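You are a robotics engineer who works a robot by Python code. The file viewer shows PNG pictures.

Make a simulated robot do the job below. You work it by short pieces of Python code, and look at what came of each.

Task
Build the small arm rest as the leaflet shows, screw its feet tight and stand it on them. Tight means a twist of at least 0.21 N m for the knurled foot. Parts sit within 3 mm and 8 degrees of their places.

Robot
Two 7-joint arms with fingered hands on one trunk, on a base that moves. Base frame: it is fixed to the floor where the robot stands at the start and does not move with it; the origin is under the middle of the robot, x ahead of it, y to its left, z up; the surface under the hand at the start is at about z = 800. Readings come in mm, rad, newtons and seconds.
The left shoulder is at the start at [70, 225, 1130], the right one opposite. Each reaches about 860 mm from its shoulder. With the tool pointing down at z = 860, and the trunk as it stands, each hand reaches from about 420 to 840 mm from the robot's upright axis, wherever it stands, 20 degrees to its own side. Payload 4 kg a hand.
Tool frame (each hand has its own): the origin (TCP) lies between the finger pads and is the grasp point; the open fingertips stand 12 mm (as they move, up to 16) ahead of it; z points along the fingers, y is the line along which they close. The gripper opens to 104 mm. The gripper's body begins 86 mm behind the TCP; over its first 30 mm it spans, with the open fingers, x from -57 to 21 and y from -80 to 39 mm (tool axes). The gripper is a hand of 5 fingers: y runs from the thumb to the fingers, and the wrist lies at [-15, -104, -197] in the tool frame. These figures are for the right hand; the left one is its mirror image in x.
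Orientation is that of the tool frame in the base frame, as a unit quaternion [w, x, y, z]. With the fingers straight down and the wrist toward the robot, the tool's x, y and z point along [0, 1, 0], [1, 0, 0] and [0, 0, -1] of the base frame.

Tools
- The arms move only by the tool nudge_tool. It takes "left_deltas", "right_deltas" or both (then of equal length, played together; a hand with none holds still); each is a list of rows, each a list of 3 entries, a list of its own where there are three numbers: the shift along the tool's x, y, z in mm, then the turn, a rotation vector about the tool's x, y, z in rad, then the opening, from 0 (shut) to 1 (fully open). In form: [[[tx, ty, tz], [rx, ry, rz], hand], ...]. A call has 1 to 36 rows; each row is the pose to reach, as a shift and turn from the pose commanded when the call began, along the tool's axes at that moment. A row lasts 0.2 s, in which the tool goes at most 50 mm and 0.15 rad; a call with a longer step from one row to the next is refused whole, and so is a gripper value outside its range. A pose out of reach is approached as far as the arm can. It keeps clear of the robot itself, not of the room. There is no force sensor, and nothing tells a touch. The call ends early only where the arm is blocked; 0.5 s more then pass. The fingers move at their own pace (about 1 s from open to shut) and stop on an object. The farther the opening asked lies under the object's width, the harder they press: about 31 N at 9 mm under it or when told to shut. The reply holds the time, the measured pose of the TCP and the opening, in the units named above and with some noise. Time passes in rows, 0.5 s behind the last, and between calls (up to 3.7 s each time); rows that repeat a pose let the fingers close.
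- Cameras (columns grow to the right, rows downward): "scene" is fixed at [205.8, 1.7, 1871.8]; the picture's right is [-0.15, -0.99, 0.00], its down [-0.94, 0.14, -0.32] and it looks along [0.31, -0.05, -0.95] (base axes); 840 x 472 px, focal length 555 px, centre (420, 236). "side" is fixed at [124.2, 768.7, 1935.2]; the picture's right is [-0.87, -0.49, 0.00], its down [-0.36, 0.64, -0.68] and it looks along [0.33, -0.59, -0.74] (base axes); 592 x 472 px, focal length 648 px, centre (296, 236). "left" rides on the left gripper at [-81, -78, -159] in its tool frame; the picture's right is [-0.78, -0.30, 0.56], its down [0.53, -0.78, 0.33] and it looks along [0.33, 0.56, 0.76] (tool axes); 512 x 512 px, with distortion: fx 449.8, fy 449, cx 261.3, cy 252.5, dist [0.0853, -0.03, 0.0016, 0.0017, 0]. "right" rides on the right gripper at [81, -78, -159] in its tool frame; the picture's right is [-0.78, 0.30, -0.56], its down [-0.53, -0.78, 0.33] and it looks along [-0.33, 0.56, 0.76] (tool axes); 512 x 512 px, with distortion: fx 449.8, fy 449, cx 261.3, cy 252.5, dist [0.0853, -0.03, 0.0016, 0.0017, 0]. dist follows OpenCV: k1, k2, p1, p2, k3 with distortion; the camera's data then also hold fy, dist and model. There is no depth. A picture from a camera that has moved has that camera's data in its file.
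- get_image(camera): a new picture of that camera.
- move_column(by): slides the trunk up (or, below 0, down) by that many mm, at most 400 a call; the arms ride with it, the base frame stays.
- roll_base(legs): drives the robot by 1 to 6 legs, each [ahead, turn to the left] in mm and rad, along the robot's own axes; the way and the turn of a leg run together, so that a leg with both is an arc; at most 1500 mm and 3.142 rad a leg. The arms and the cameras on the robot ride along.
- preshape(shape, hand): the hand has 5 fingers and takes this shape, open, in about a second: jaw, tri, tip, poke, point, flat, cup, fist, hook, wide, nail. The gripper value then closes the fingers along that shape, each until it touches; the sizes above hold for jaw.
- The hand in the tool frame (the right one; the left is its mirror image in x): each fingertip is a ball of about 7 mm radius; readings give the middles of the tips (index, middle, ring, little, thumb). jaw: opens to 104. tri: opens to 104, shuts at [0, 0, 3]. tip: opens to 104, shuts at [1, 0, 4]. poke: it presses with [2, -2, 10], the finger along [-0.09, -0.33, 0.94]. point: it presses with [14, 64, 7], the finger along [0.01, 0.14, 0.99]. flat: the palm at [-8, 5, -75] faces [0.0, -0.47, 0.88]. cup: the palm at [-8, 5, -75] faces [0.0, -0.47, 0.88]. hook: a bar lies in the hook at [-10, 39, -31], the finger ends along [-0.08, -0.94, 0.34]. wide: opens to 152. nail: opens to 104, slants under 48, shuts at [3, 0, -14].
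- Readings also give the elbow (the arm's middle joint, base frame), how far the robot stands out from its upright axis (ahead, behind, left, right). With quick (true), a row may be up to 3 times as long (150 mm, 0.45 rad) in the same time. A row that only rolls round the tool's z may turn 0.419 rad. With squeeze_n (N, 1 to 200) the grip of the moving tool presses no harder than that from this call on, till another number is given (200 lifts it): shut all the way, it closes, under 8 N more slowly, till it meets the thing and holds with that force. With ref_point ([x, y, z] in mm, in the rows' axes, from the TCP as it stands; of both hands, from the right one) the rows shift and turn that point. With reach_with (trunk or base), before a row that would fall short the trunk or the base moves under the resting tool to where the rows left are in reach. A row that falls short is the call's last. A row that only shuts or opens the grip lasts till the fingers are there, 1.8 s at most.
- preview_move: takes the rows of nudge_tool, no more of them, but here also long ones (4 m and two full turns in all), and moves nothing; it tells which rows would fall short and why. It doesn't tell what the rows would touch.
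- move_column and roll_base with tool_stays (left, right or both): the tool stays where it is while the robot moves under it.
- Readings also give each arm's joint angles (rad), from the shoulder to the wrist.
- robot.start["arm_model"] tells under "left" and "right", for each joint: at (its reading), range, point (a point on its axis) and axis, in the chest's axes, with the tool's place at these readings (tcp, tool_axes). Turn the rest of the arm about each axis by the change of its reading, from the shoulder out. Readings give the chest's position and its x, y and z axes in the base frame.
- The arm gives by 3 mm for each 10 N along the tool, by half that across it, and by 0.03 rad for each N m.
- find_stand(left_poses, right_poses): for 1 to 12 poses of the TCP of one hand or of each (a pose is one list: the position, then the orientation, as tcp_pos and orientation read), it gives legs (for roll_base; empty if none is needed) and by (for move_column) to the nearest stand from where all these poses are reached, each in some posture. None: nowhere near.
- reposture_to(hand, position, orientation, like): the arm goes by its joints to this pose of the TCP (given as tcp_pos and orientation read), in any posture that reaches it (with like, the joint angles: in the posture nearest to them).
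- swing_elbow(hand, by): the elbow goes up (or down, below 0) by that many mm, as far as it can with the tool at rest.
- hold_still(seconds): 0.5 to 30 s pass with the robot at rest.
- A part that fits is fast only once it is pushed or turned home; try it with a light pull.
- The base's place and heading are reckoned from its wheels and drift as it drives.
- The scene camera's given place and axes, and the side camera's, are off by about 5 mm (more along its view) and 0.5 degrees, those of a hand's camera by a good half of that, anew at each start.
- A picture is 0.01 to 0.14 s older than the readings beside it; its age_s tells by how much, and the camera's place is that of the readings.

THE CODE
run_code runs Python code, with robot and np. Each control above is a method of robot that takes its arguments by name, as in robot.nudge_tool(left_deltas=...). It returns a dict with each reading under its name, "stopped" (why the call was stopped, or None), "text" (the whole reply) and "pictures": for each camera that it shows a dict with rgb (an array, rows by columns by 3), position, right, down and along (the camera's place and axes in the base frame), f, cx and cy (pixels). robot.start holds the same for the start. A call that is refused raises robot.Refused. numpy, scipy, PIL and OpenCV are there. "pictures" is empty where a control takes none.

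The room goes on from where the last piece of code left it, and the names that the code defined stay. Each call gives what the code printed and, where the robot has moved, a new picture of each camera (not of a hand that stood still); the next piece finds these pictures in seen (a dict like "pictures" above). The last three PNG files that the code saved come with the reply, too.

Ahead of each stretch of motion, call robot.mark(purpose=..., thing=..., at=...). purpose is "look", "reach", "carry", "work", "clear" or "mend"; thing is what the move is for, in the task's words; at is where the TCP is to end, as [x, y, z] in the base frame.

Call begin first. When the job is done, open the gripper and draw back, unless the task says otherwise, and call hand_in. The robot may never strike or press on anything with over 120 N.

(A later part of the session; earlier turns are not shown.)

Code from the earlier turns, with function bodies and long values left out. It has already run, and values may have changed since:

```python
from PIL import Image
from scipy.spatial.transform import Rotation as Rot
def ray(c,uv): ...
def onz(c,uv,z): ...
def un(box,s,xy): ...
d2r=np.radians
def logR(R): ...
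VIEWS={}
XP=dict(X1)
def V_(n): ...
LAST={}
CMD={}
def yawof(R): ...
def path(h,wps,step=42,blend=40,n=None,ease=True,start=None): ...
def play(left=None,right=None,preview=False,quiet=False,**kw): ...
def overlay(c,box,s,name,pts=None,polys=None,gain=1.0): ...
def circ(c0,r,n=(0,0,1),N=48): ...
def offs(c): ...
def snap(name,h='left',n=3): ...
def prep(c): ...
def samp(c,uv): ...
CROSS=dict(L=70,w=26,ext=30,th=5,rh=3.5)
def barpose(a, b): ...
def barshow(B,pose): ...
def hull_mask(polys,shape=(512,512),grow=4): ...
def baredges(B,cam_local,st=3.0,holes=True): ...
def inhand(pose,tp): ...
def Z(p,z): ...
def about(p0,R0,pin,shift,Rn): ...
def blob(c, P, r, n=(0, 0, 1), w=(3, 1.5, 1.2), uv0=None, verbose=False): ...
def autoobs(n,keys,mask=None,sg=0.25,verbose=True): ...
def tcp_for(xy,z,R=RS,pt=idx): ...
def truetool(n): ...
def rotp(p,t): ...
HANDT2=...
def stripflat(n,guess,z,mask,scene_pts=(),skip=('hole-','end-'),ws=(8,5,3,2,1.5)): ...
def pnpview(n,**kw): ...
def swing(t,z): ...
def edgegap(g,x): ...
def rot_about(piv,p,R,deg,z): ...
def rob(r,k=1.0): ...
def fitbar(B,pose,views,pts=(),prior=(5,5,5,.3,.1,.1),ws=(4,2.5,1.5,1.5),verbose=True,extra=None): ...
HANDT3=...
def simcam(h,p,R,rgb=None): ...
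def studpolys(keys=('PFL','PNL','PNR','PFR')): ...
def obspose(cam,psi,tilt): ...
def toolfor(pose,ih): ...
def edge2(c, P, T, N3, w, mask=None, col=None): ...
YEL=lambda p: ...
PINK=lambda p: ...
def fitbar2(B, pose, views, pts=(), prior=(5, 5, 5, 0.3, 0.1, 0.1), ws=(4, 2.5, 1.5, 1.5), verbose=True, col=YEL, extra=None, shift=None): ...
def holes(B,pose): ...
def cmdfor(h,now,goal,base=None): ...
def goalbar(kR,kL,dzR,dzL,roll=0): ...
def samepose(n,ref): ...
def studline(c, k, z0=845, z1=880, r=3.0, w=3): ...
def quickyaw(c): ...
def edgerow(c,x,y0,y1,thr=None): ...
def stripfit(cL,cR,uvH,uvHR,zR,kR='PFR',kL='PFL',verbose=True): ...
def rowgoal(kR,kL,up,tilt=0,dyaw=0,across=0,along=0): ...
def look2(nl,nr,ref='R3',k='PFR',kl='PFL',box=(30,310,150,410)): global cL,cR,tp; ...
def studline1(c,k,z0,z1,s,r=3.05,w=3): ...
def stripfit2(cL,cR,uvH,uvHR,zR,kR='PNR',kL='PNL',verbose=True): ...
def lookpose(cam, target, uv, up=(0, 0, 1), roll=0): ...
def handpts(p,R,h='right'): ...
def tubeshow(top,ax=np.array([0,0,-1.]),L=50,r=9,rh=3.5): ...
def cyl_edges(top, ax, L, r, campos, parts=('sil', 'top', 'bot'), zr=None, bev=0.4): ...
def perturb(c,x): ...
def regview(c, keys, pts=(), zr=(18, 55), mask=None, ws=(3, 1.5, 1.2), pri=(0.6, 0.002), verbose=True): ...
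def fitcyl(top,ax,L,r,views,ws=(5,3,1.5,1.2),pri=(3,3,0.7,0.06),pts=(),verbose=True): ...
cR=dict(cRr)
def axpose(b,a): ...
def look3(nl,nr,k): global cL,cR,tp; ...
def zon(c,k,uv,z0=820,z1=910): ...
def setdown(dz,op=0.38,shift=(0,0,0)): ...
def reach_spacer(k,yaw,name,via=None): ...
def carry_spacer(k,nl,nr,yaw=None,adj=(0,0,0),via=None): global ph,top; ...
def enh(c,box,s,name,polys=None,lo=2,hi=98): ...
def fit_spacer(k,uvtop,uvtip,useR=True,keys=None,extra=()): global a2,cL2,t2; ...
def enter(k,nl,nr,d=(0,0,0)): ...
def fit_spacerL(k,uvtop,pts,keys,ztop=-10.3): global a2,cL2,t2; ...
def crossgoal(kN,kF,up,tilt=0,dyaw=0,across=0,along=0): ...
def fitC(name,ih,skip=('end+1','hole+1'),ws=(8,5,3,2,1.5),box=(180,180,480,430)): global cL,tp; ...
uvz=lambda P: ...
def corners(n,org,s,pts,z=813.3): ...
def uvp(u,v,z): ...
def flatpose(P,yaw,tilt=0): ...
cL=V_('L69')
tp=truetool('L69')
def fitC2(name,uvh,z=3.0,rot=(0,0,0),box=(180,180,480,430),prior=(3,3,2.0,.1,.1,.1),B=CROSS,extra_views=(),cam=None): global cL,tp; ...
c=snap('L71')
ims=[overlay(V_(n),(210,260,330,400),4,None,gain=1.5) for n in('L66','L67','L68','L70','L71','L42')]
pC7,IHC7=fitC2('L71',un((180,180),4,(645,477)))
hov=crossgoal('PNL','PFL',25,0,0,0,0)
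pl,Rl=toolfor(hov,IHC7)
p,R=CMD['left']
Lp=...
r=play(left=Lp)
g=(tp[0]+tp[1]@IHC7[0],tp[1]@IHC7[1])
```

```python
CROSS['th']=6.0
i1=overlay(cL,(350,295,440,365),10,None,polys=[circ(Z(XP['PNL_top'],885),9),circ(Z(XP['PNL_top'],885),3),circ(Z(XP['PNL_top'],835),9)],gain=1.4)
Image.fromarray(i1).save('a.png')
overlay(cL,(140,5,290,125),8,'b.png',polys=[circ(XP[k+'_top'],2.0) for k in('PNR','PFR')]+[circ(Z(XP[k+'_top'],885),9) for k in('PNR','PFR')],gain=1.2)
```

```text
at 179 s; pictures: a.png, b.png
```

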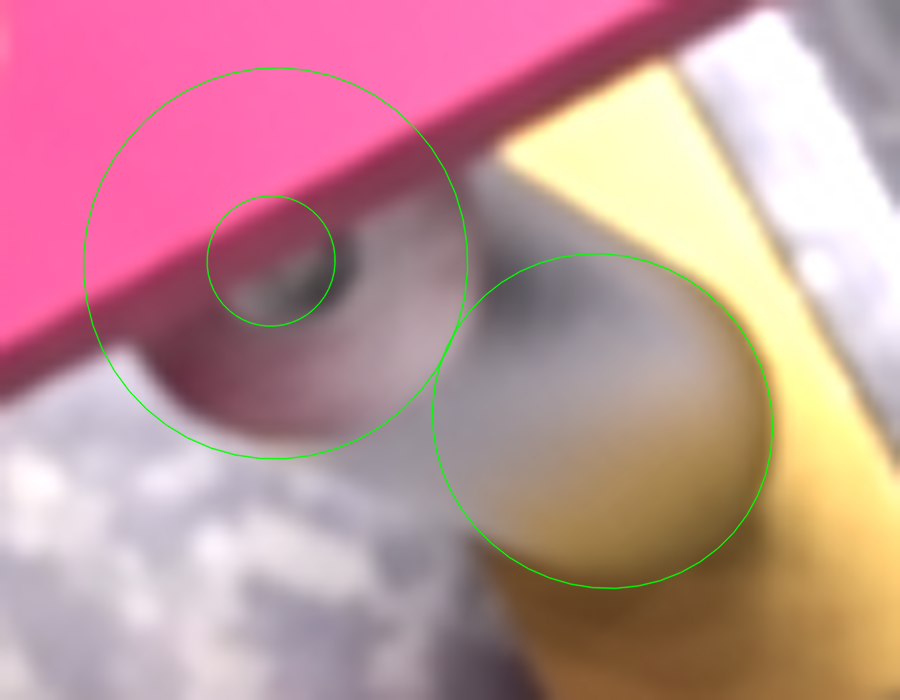

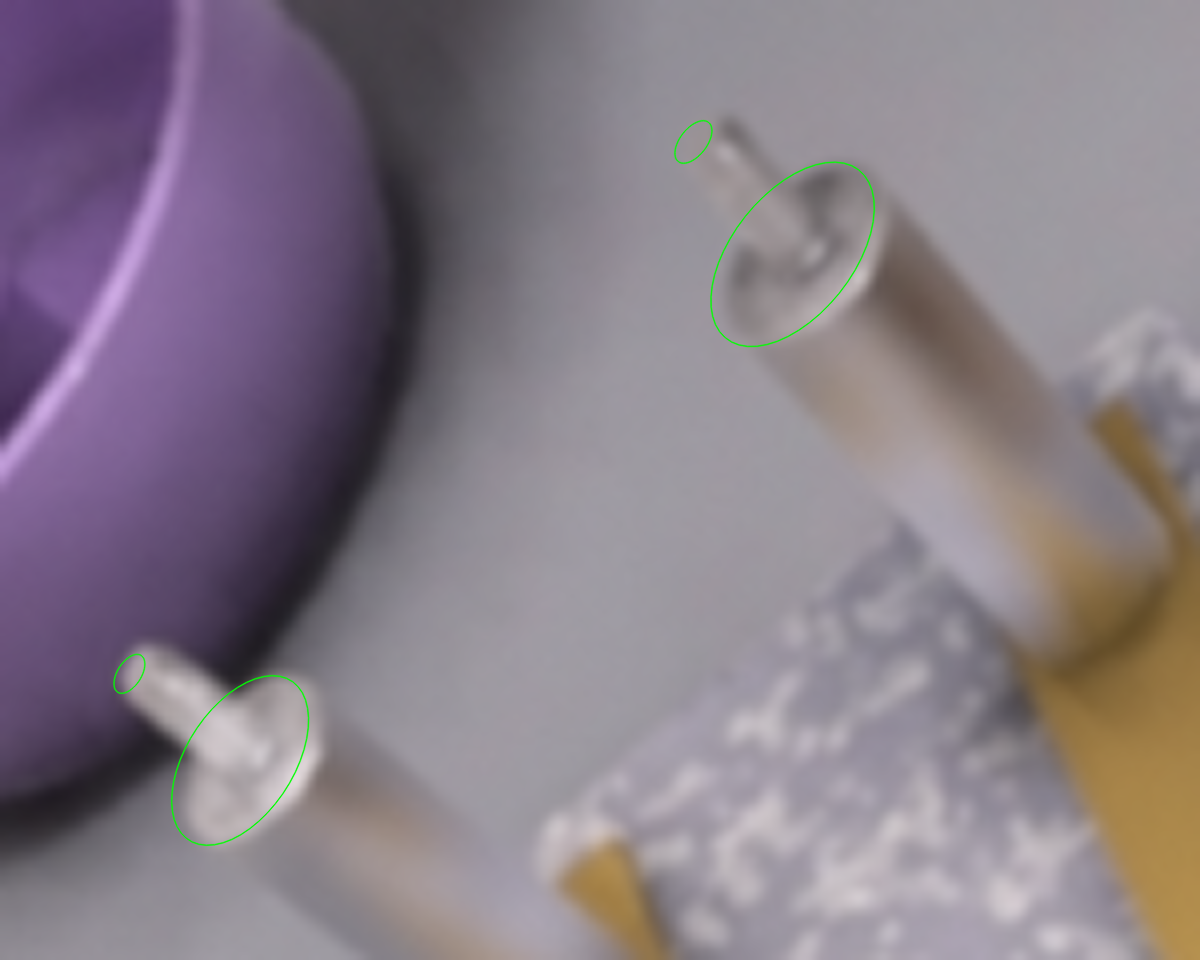

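```python
cL2=regview(cL,[],pts=[(XP['PFR_top'],un((140,5),8,(139,669)),0.5),(XP['PNR_top'],un((140,5),8,(708,138)),0.6),(Z(XP['PNL_top'],885),un((350,295),10,(288,252)),0.6)])
pC8,IHC8=fitC2('L72',un((200,180),4,(564,478)),z=2.7,rot=(-2,0,1.4),cam=cL2,box=(200,180,500,430))
def rel(B,ps,kR,kL):
    hl,hr=holes(B,ps);u=XP[kL+'_top']-XP[kR+'_top'];u/=np.linalg.norm(u);A=np.array([[u[1],-u[0],0],u,[0,0,1]])
    print('across,along,up ',kL,A@(hl-XP[kL+'_top']),kR,A@(hr-XP[kR+'_top']),'roll',np.degrees(np.arcsin(-ps[1][2,1])).round(2))
rel(CROSS,pC8,'PNL','PFL')
```

```text
reg left [0.51 0.02 0.22] [-0.6 -0.9  1. ] [] [[-0.16, -0.05], [0.41, 0.12], [0.08, -0.16]]
   left side-1 17 out -0.09 sd 0.32;   left side+1 15 out -0.01 sd 0.06;   left end-1 15 out 0.02 sd 0.05;
    pt left [-35, 0, 0] [0.04 0.29]
    moved [0.43 0.79 1.97] [ 1.62 -0.88  0.05] sd [0.07 0.26 0.71] [0.85 0.58 0.25] view shift [] []
in hand [1.08 0.17 4.67] deg [-0.37 -0.86  1.46]
across,along,up  PFL [ 2.93  0.93 22.22] PNL [ 2.94  0.99 22.69] roll 2.46
at 179 s; pictures: a.png
```

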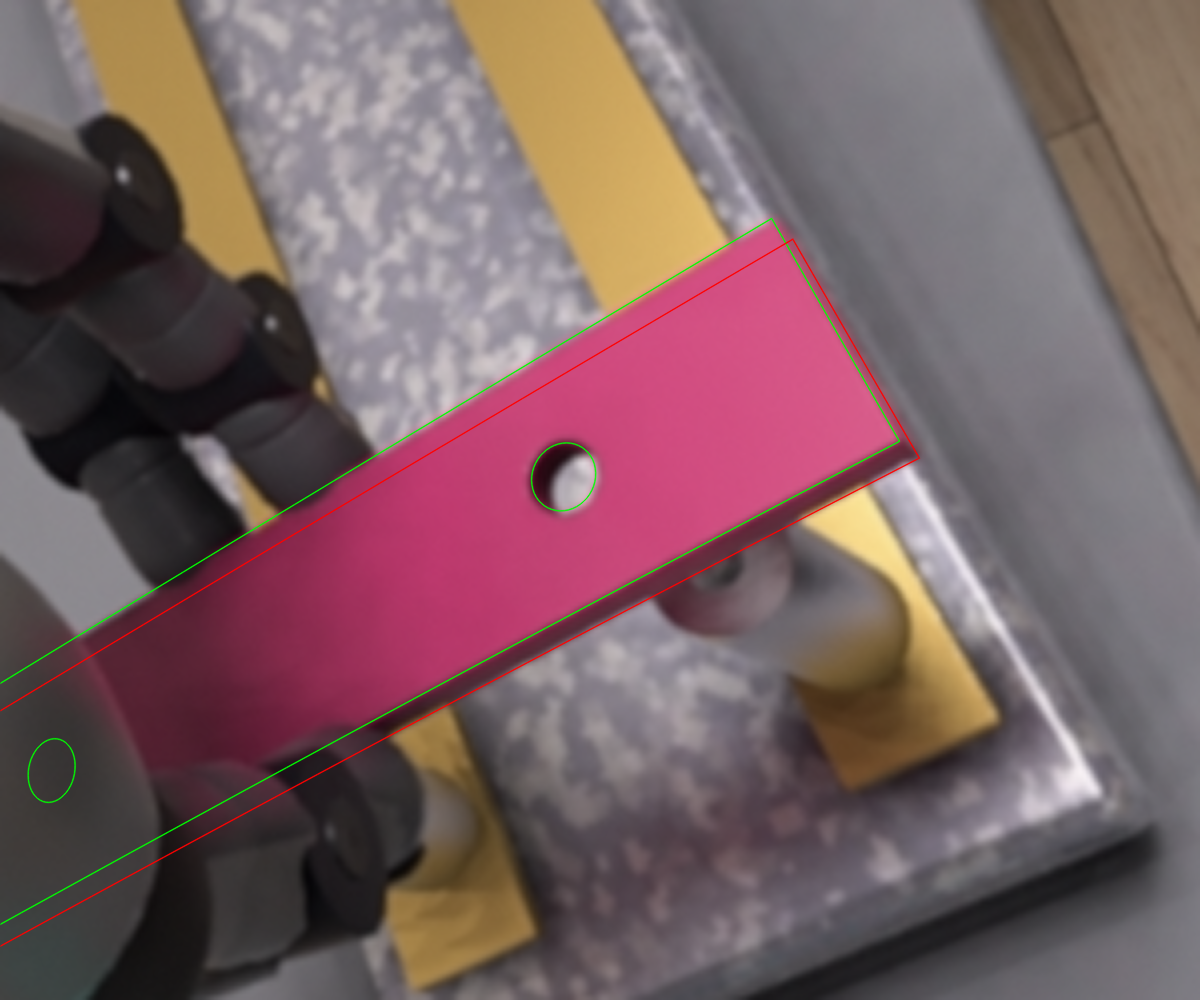

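```python
poseD=barpose(XP['D_N'],XP['D_F'])
for n in('L46','L51','L47'):
    c=V_(n) if n!='L47' else samepose('L47','L46')
    print(n);fitbar2(CROSS,poseD,[(c,HANDT2 if n!='L47' else HANDT3,(),0.25)],prior=(2,2,0.05,.001,.001,.02),col=PINK,ws=(3,2,1.5))
cRr=regview(V_('R14'),['PFR','PNR','PFL'],zr=(3,58));cR=dict(cRr);cR['rgb']=VIEWS['R26']['rgb']
pC8,IHC8=fitC2('L72',un((200,180),4,(564,478)),z=2.7,rot=(-2,0,1.4),cam=cL2,box=(200,180,500,430),extra_views=[(cR,None,('hole','end-1'),0.3)])
rel(CROSS,pC8,'PNL','PFL')
overlay(cR,(70,0,150,50),14,'b.png',polys=barshow(CROSS,pC8),gain=1.6)
```

```text
L46
   left side-1 10 out -0.05 sd 0.04;   left side+1 43 out -0.23 sd 0.21;   left end-1 9 out -0.47 sd 0.12;   left hole-1 8 out -0.28 sd 0.33;   left end+1 15 out -0.04 sd 0.07;   left hole+1 20 out 0.21 sd 0.20;
    moved [ 0.4  -0.11  0.03] [ 0.   -0.09  0.11] sd [0.09 0.04 0.05] [0.06 0.04 0.05] view shift [] []
L51
   left side-1 1 out -1.28 sd 0.00;   left side+1 43 out -0.01 sd 0.10;   left end-1 15 out -0.71 sd 0.10;   left hole-1 20 out 0.05 sd 0.29;   left end+1 15 out -0.02 sd 0.04;   left hole+1 20 out 0.20 sd 0.14;
    moved [ 0.34 -0.05  0.02] [ 0.   -0.05 -0.02] sd [0.08 0.04 0.05] [0.06 0.04 0.06] view shift [] []
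L47
   left side-1 11 out -0.07 sd 0.06;   left side+1 43 out -0.24 sd 0.18;   left end-1 11 out -0.87 sd 0.15;   left hole-1 12 out -0.14 sd 0.16;   left end+1 15 out -0.02 sd 0.04;   left hole+1 20 out 0.16 sd 0.11;
    moved [ 0.12 -0.81  0.02] [ 0.   -0.04  0.15] sd [0.08 0.04 0.05] [0.06 0.04 0.05] view shift [] []
 reg right [ 0.37 -0.21 -0.  ] [-0.7 -1.2  0.8] [('PFRsil-1', 35, -0.14), ('PFRsil+1', 34, -0.31), ('PNRsil-1', 29, -0.07), ('PNRsil+1', 29, 0.04), ('PFLsil-1', 24, 0.08), ('PFLsil+1', 32, -0.03)] []
   left side-1 17 out -0.68 sd 0.40;   left side+1 15 out -0.08 sd 0.06;   left end-1 15 out -0.08 sd 0.35;   right side-1 1 out 0.34 sd 0.00;   right side+1 11 out -0.46 sd 0.27;   right end+1 15 out -0.24 sd 0.08;
    pt left [-35, 0, 0] [ 0.02 -0.12]
    moved [ 0.27 -0.07  0.55] [ 0.67  0.2  -0.58] sd [0.05 0.14 0.24] [0.57 0.21 0.15] view shift [] []
in hand [ 0.94 -0.75  3.27] deg [-1.33  0.2   0.81]
across,along,up  PFL [ 1.72  0.75 24.32] PNL [ 2.47  0.82 23.46] roll 1.51
at 179 s; pictures: a.png, b.png
```

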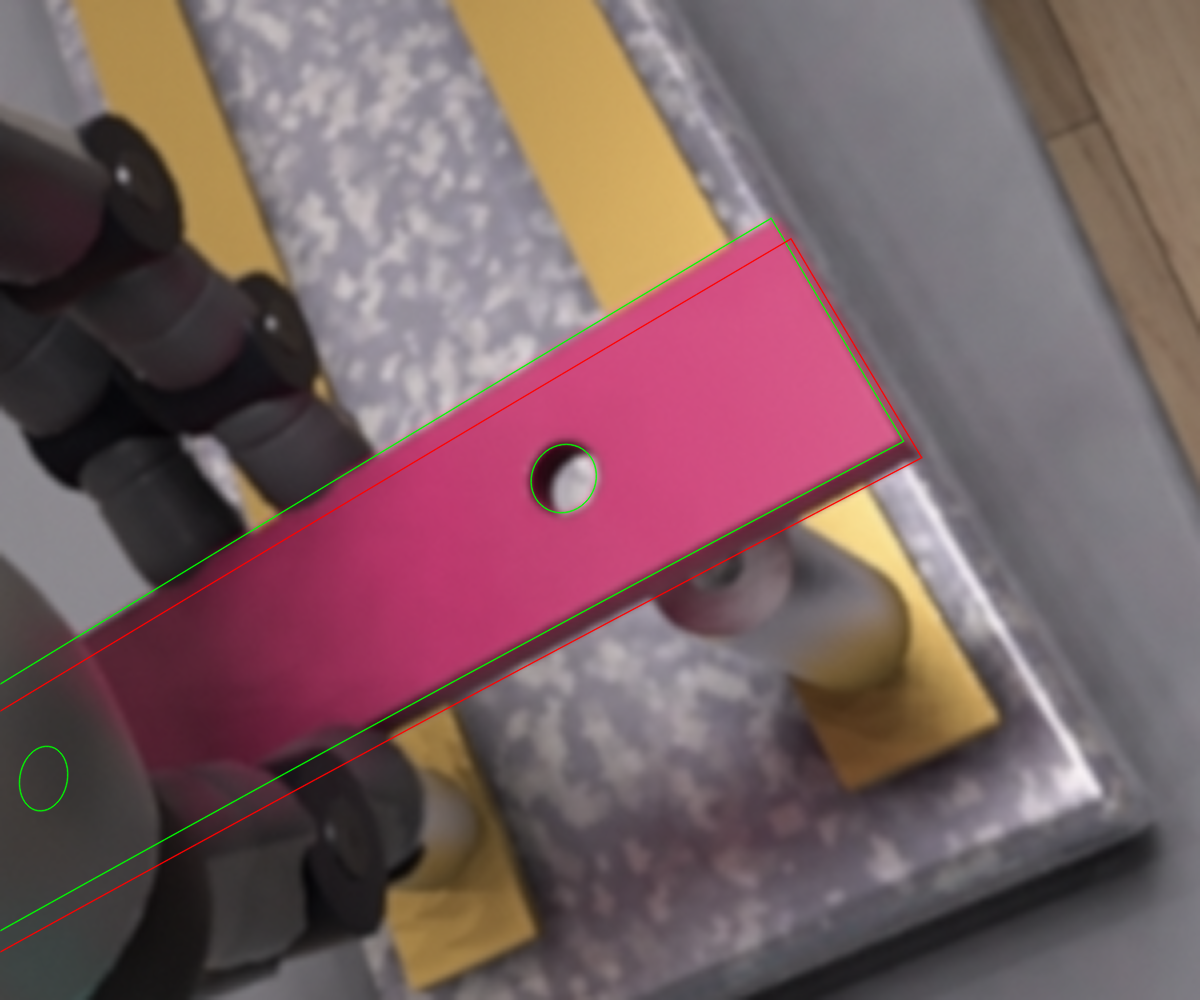

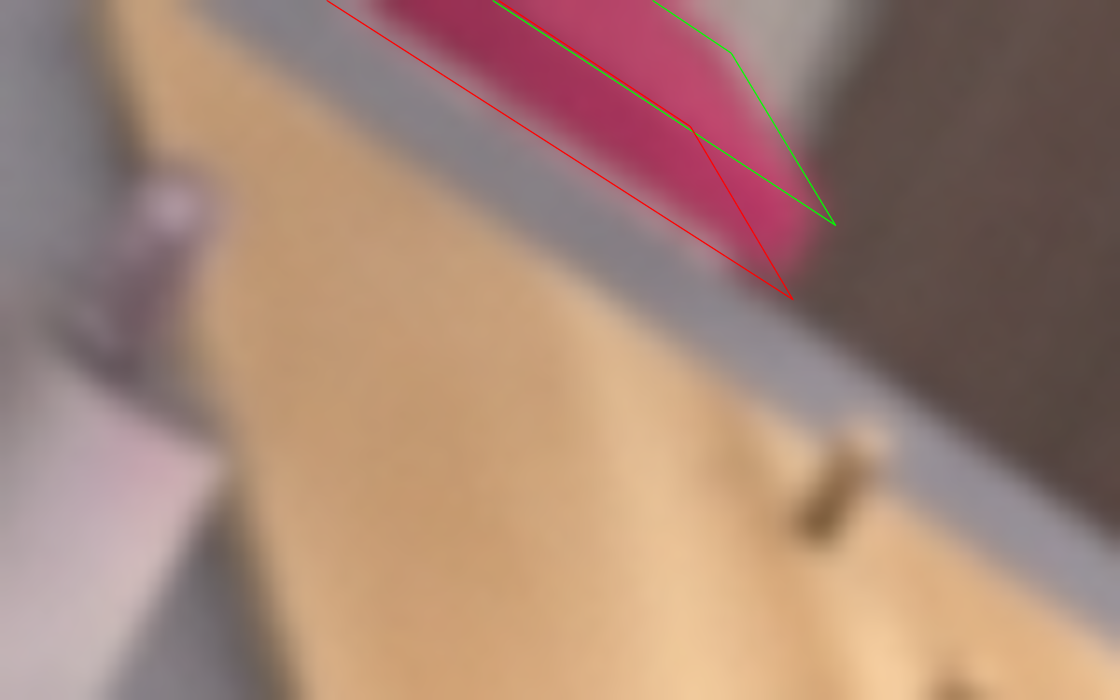

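```python
CROSS['rb']=1.2
pC8,IHC8=fitC2('L72',un((200,180),4,(564,478)),z=2.5,rot=(-2,0,1.4),cam=cL2,box=(200,180,500,430),extra_views=[(cR,None,('hole','end-1'),0.3)],prior=(3,3,0.8,.03,.1,.1))
rel(CROSS,pC8,'PNL','PFL')
seq=[(15,1.5),(9.5,2.5),(6.5,2.5),(4.5,2.5)]
Lp=[(*cmdfor('left',pC8,rowgoal('PNL','PFL',u,t)),0.0) for u,t in seq]
r=play(left=Lp);look3('L73','R27','PNL')
g=(tp[0]+tp[1]@IHC8[0],tp[1]@IHC8[1])
overlay(cL,(280,240,440,370),7,'a.png',polys=[circ(XP['PNL_top'],2.0),circ(holes(CROSS,g)[1],3.5)],gain=1.2)
overlay(cR,(50,0,150,70),11,'b.png',polys=barshow(CROSS,g),gain=1.5)
```

```text
left side-1 17 out 0.01 sd 0.31;   left side+1 15 out 0.02 sd 0.08;   left end-1 15 out -0.05 sd 0.22;   right side-1 1 out 0.35 sd 0.00;   right side+1 10 out -0.04 sd 0.08;   right end+1 15 out -0.04 sd 0.08;
    pt left [-35, 0, 0] [0.44 0.03]
    moved [ 0.18 -0.04  0.08] [ 0.45 -0.27 -0.25] sd [0.05 0.1  0.21] [0.47 0.18 0.12] view shift [] []
in hand [ 0.79 -0.83  2.61] deg [-1.54 -0.27  1.16]
across,along,up  PFL [ 1.87  0.6  24.69] PNL [ 2.22  0.66 24.42] roll 1.29
t 180.7 stopped None chest [79.4, 141.2, 1181.0]
left [440.9 -60.6 907. ] yaw -96.50 zaxis [ 0.051  0.021 -0.998] err [-0.74 -1.44  0.21] [-0.0005  0.0012 -0.0024] w 18.9 elbow [608.1, 289.4, 1209.3] q [1.735, 0.852, -2.039, 2.307, 0.946, -0.756, 0.744]
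campose [441.21 -60.56 906.92] yaw -96.47 minus cmd [-0.43 -1.4   0.14] [-0.0019  0.0011 -0.0019]
[[-8.8, 16.2, 3.9], [9.2, 16.9, 3.3], [-0.3, -18.7, 2.0]]
at 181 s; pictures: scene, left, side, a.png, b.png
```

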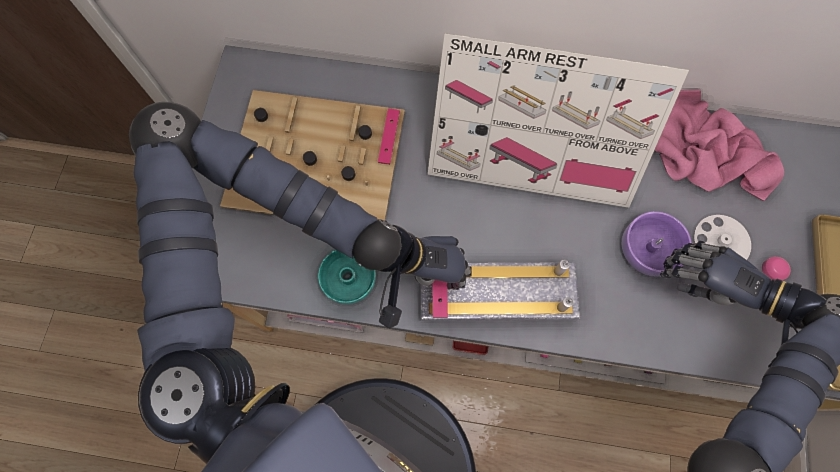

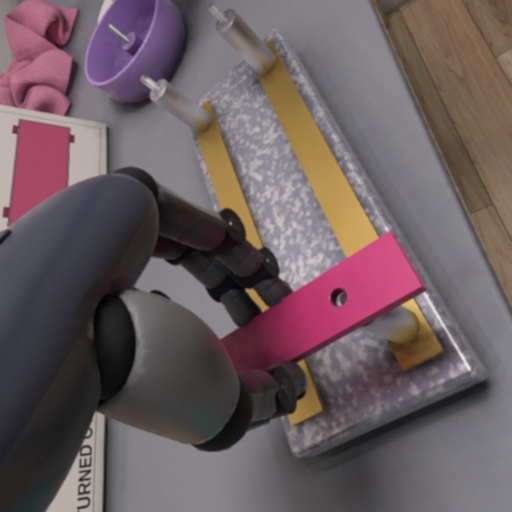

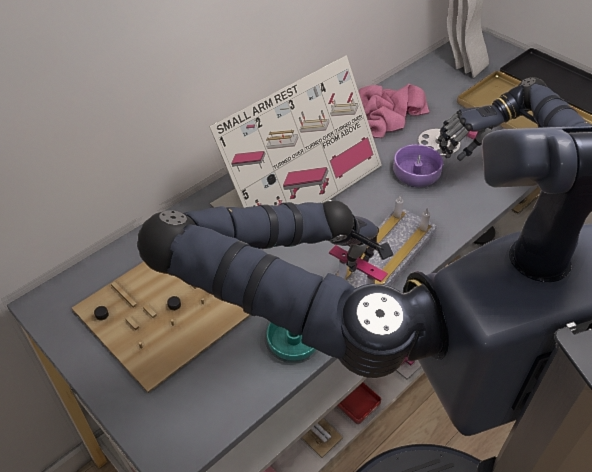

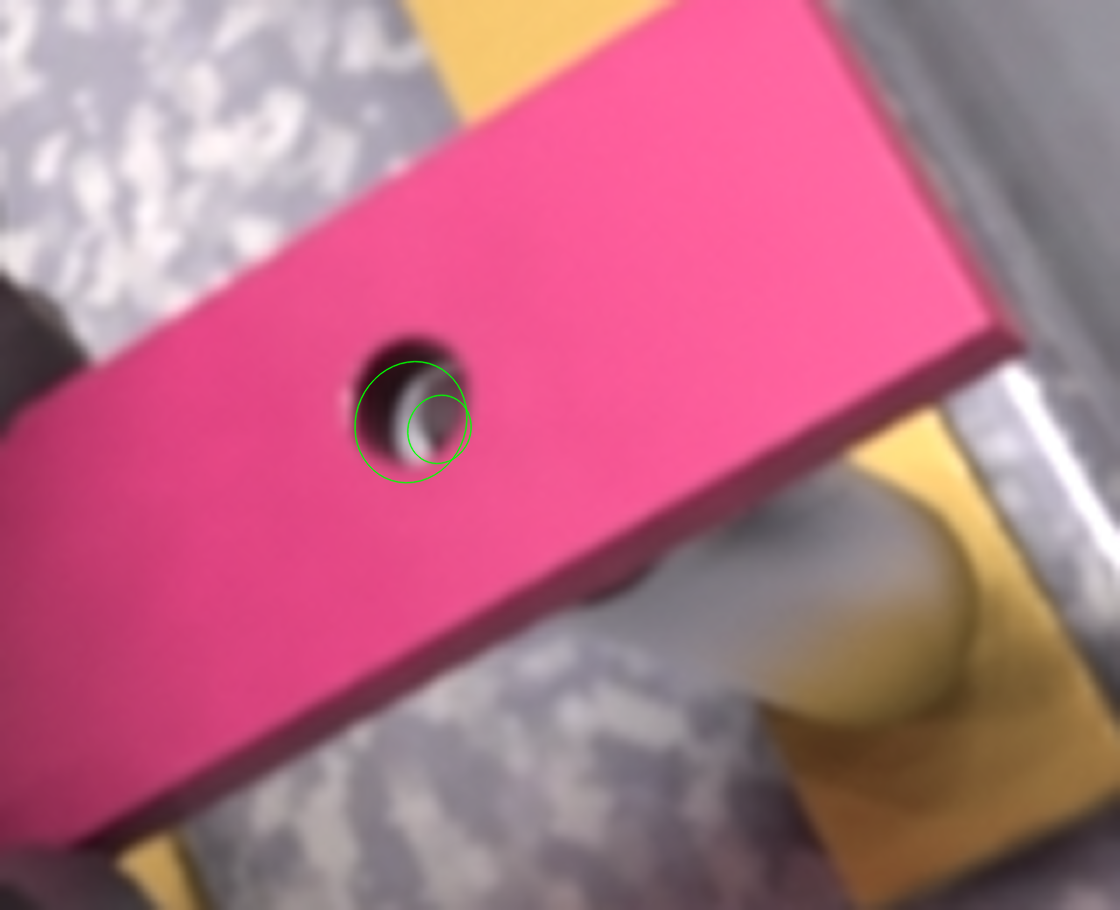

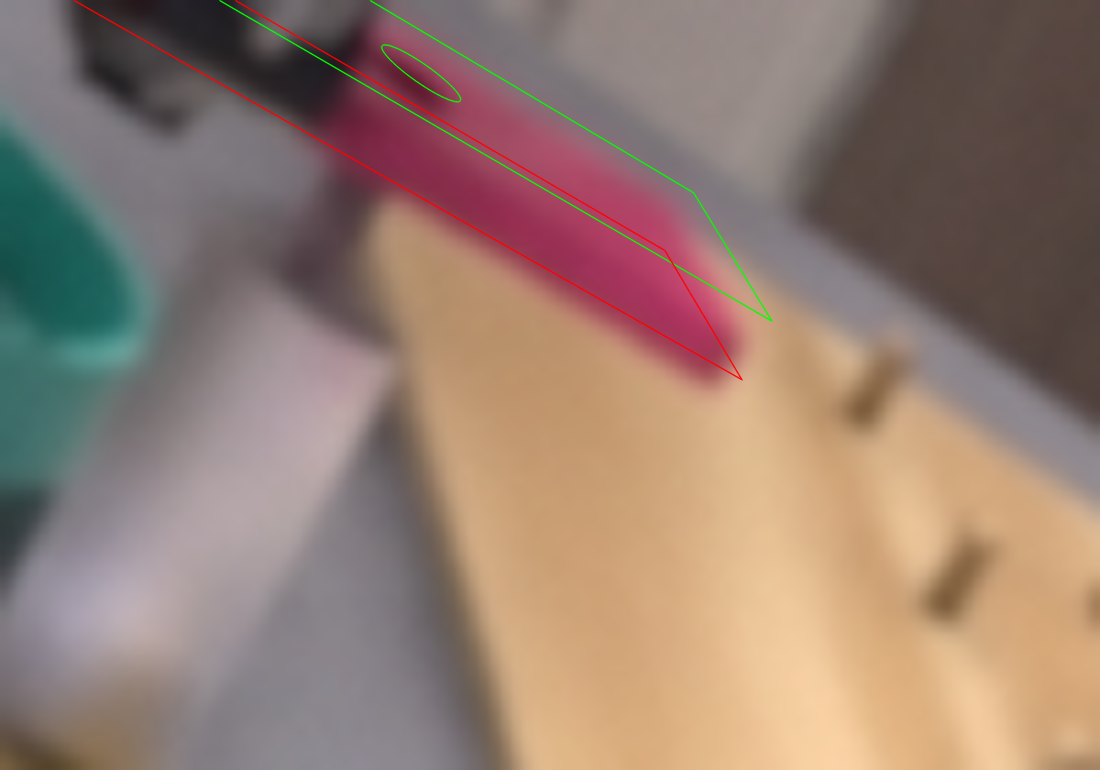

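```python
cL2=regview(cL,[],pts=[(XP['PNL_top'],un((280,240),7,(452,417)),0.8)])
i1=overlay(cL2,(120,0,270,110),8,'c.png',polys=[circ(XP[k+'_top'],2.0) for k in('PNR','PFR')],gain=1.2)
pC9,IHC9=fitC2('L73',un((280,240),7,(411,402)),z=2.5,rot=(-1.5,0,-0.5),cam=cL2,box=(200,180,500,430),extra_views=[(cR,None,('hole','end-1'),0.3)],prior=(3,3,0.8,.03,.1,.1))
rel(CROSS,pC9,'PNL','PFL')
overlay(cR,(50,0,150,70),11,'b.png',polys=barshow(CROSS,pC9)+[circ(XP['PFL_top'],2.0)],gain=1.5)
```

```text
reg left [0.59 0.12 0.11] [ 0.1 -1.1  0.6] [] [[0.31, -0.31]]
   left side-1 17 out 0.08 sd 0.40;   left side+1 14 out 0.09 sd 0.10;   left end-1 15 out -0.18 sd 0.32;   right side-1 10 out 0.47 sd 0.13;   right side+1 14 out -0.04 sd 0.11;   right end+1 15 out -0.17 sd 0.13;
    pt left [-35, 0, 0] [ 0.71 -0.24]
    moved [-0.25  0.08 -0.27] [ 0.72 -2.54  1.2 ] sd [0.05 0.09 0.19] [0.41 0.18 0.13] view shift [] []
in hand [ 0.86 -0.91  2.26] deg [-0.79 -2.52  0.73]
across,along,up  PFL [-0.52  0.09  5.72] PNL [-0.08  0.15  5.36] roll 0.69
at 181 s; pictures: c.png, a.png, b.png
```

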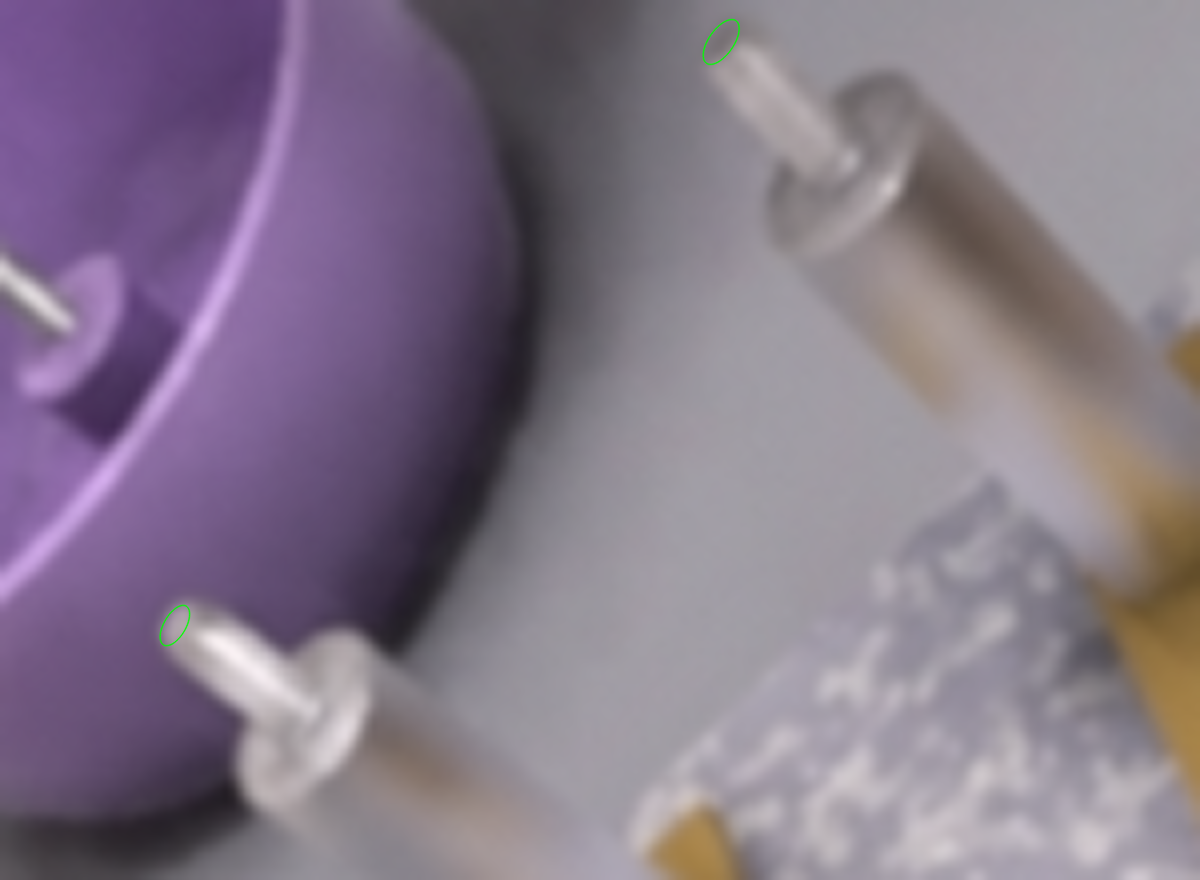

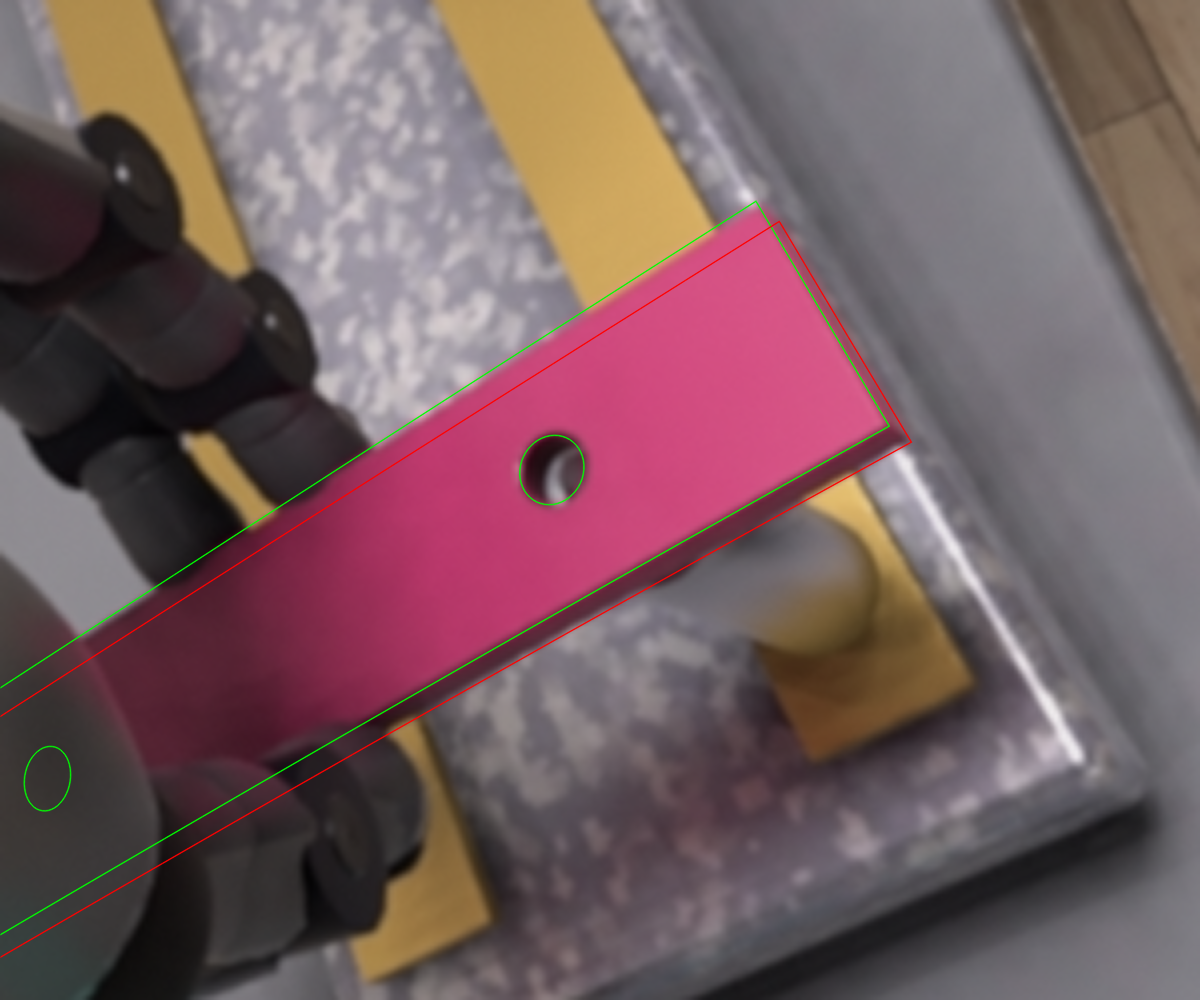

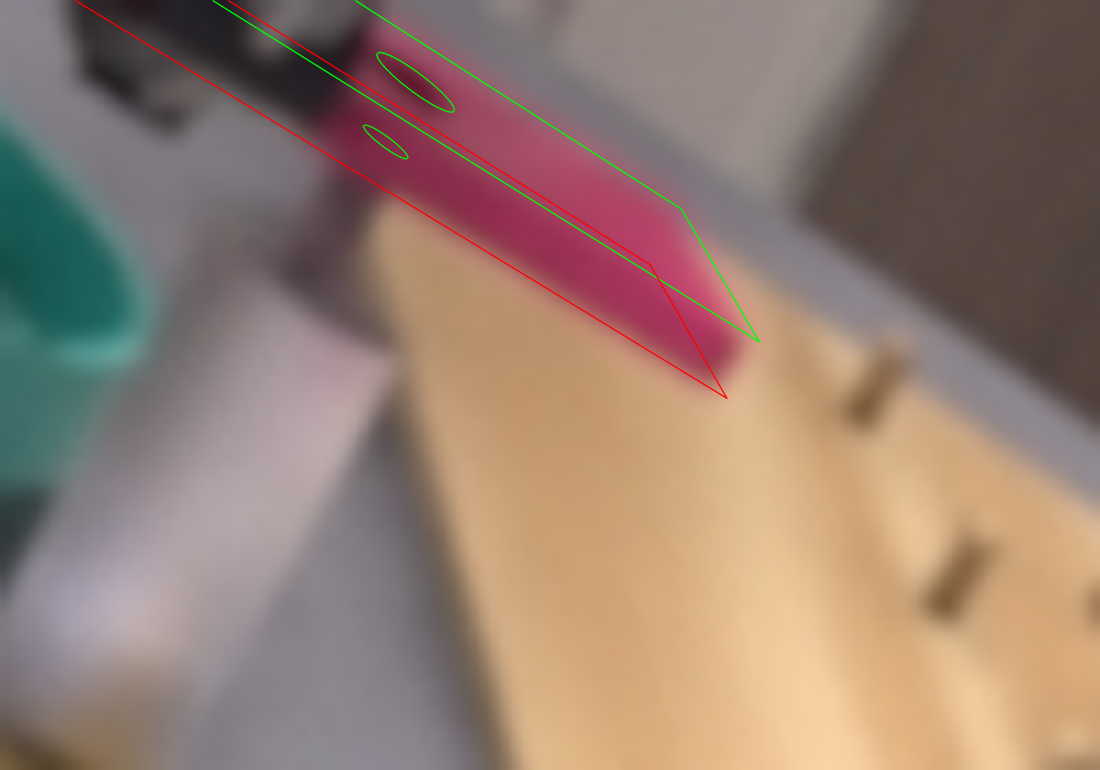

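```python
now=(pC9[0],tp[1]@IHC8[1])
Lp=[(*cmdfor('left',now,rowgoal('PNL','PFL',u,t,0,0.0,-0.15)),0.0) for u,t in[(3.5,1.5),(1.0,0.6),(-1.5,0.0)]]
r=play(left=Lp);look3('L74','R28','PNL')
g=(tp[0]+tp[1]@IHC8[0],tp[1]@IHC8[1])
overlay(cL,(280,240,440,370),7,'a.png',polys=[circ(XP['PNL_top'],2.0),circ(holes(CROSS,g)[1],3.5)],gain=1.2)
overlay(cR,(50,0,150,70),11,'b.png',polys=barshow(CROSS,g),gain=1.5)
```

```text
t 181.7 stopped None chest [79.5, 141.1, 1181.0]
left [441.2 -59.5 899.4] yaw -96.42 zaxis [ 0.013  0.023 -1.   ] err [-0.22 -0.06 -0.38] [-0.0049 -0.0048 -0.0018] w 19.1 elbow [608.4, 291.1, 1204.4] q [1.717, 0.859, -2.047, 2.285, 0.976, -0.714, 0.717]
campose [440.3  -59.85 899.49] yaw -96.50 minus cmd [-1.13 -0.41 -0.29] [-0.004  -0.0026 -0.0031]
[[-8.6, 17.2, 4.5], [9.2, 16.9, 3.3], [-0.3, -18.7, 2.0]]
at 182 s; pictures: scene, left, side, a.png, b.png
```

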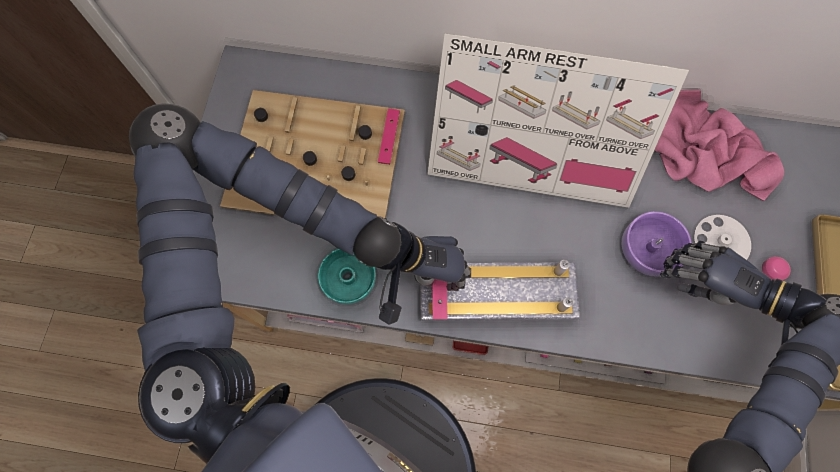

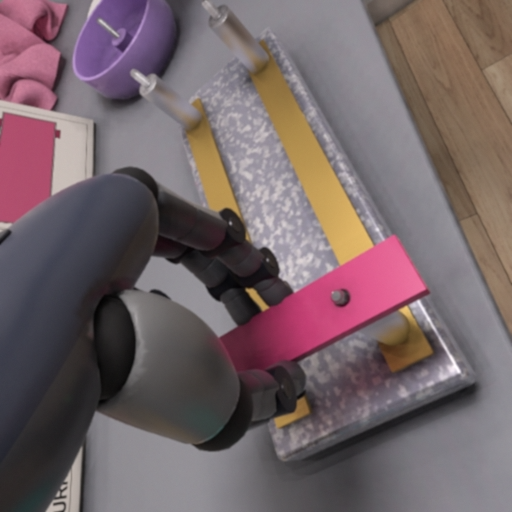

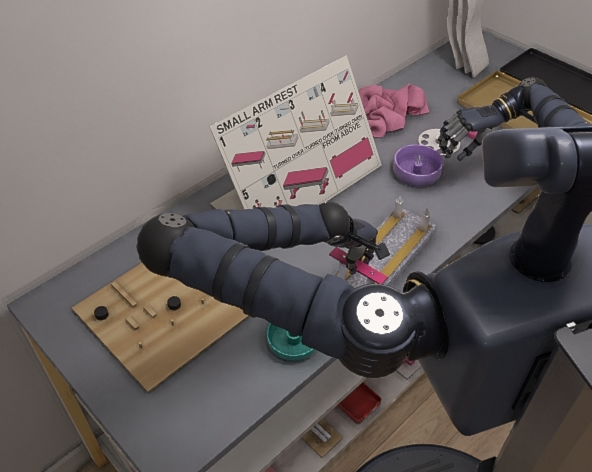

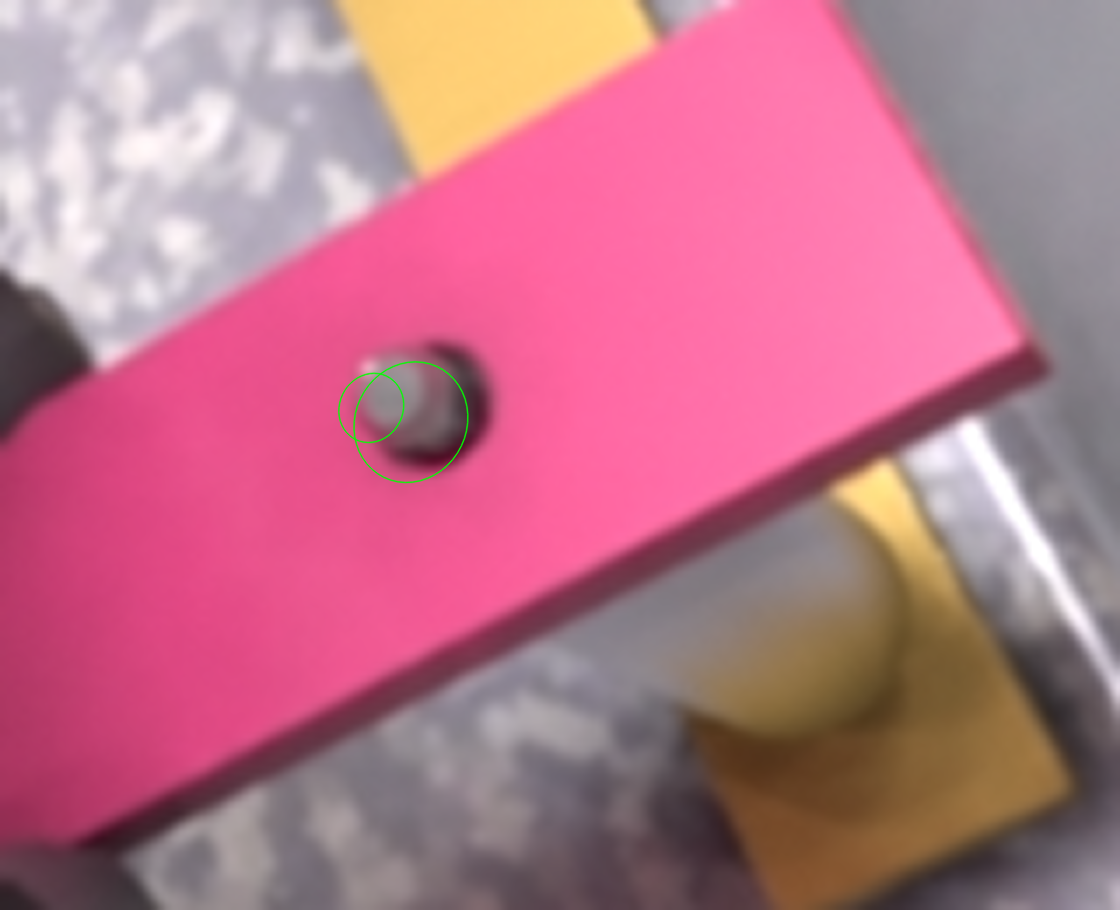

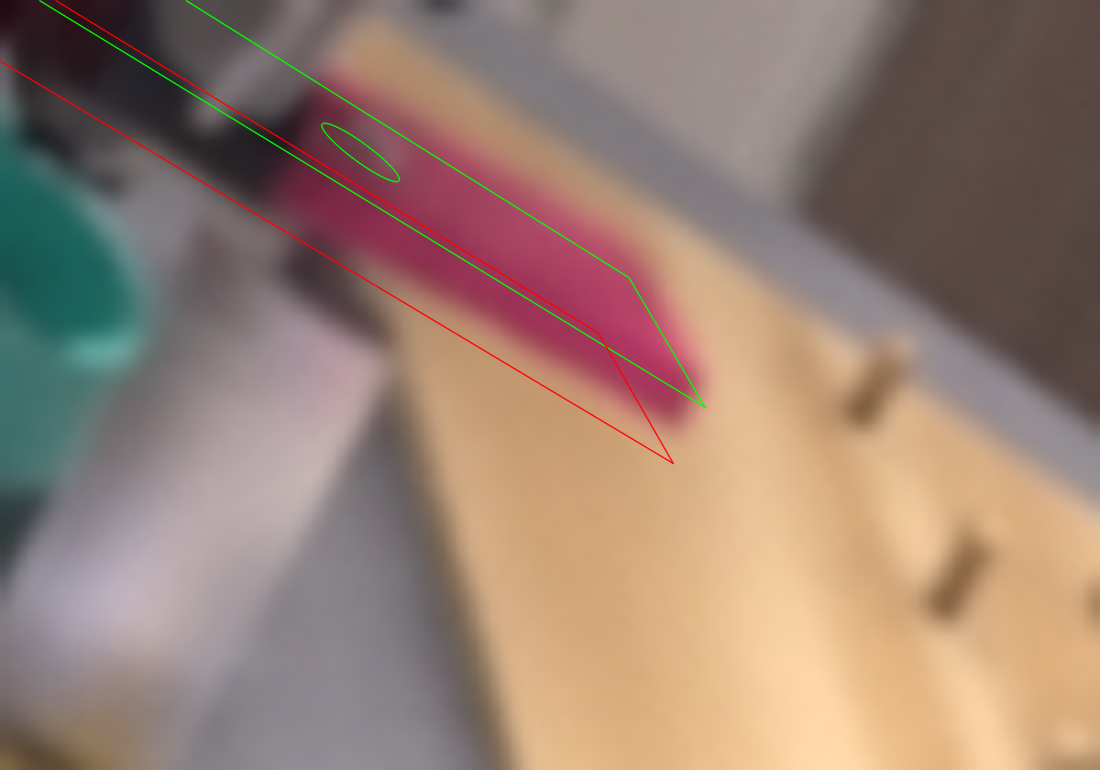

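```python
p,R=CMD['left']
robot.mark(purpose='carry',thing='cross bar',at=[441,-60,894])
r=play(left=[(p+[0,0,-3],R,0.0),(p+[0,0,-5.3],R,0.0),(p+[0,0,-5.3],R,0.36)])
c=snap('L75');overlay(V_('L75'),(200,180,500,430),4,'a.png',polys=barshow(CROSS,rowgoal('PNL','PFL',-8.2)))
print('tent corners',uvz(onz(V_('L46'),np.array([247,22.]),799)),uvz(onz(V_('L46'),np.array([423,122.]),799)),uvz(onz(V_('L68'),np.array([227,83.]),799)),uvz(onz(V_('L68'),np.array([413,113.]),799)))
for k in XP:
    if k.startswith('LF'):print(k,uvz(XP[k]))
```

```text
t 183.5 stopped None chest [79.5, 141.5, 1181.0]
left [442.5 -58.8 894. ] yaw -96.30 zaxis [ 0.013  0.023 -1.   ] err [ 1.08  0.64 -0.48] [-0.0049 -0.0049  0.0002] w 37.0 elbow [613.0, 291.5, 1201.5] q [1.702, 0.859, -2.049, 2.279, 0.955, -0.712, 0.723]
tent corners [128.2 881.7 799. ] [132.  691.2 799. ] [129.1 882.  799. ] [132.3 691.9 799. ]
LF1 [-127.6  686.2  810. ]
LF2 [-134.5  702.5  837. ]
LF3 [-72.3 696.7 828.7]
LF4 [-118.9  722.   870.8]
LF5 [-135.1  727.5  879.6]
LF6 [-271.5  724.   880.6]
LF7 [-272.4  701.2  834.8]
at 183 s; pictures: scene, left, side, a.png
```

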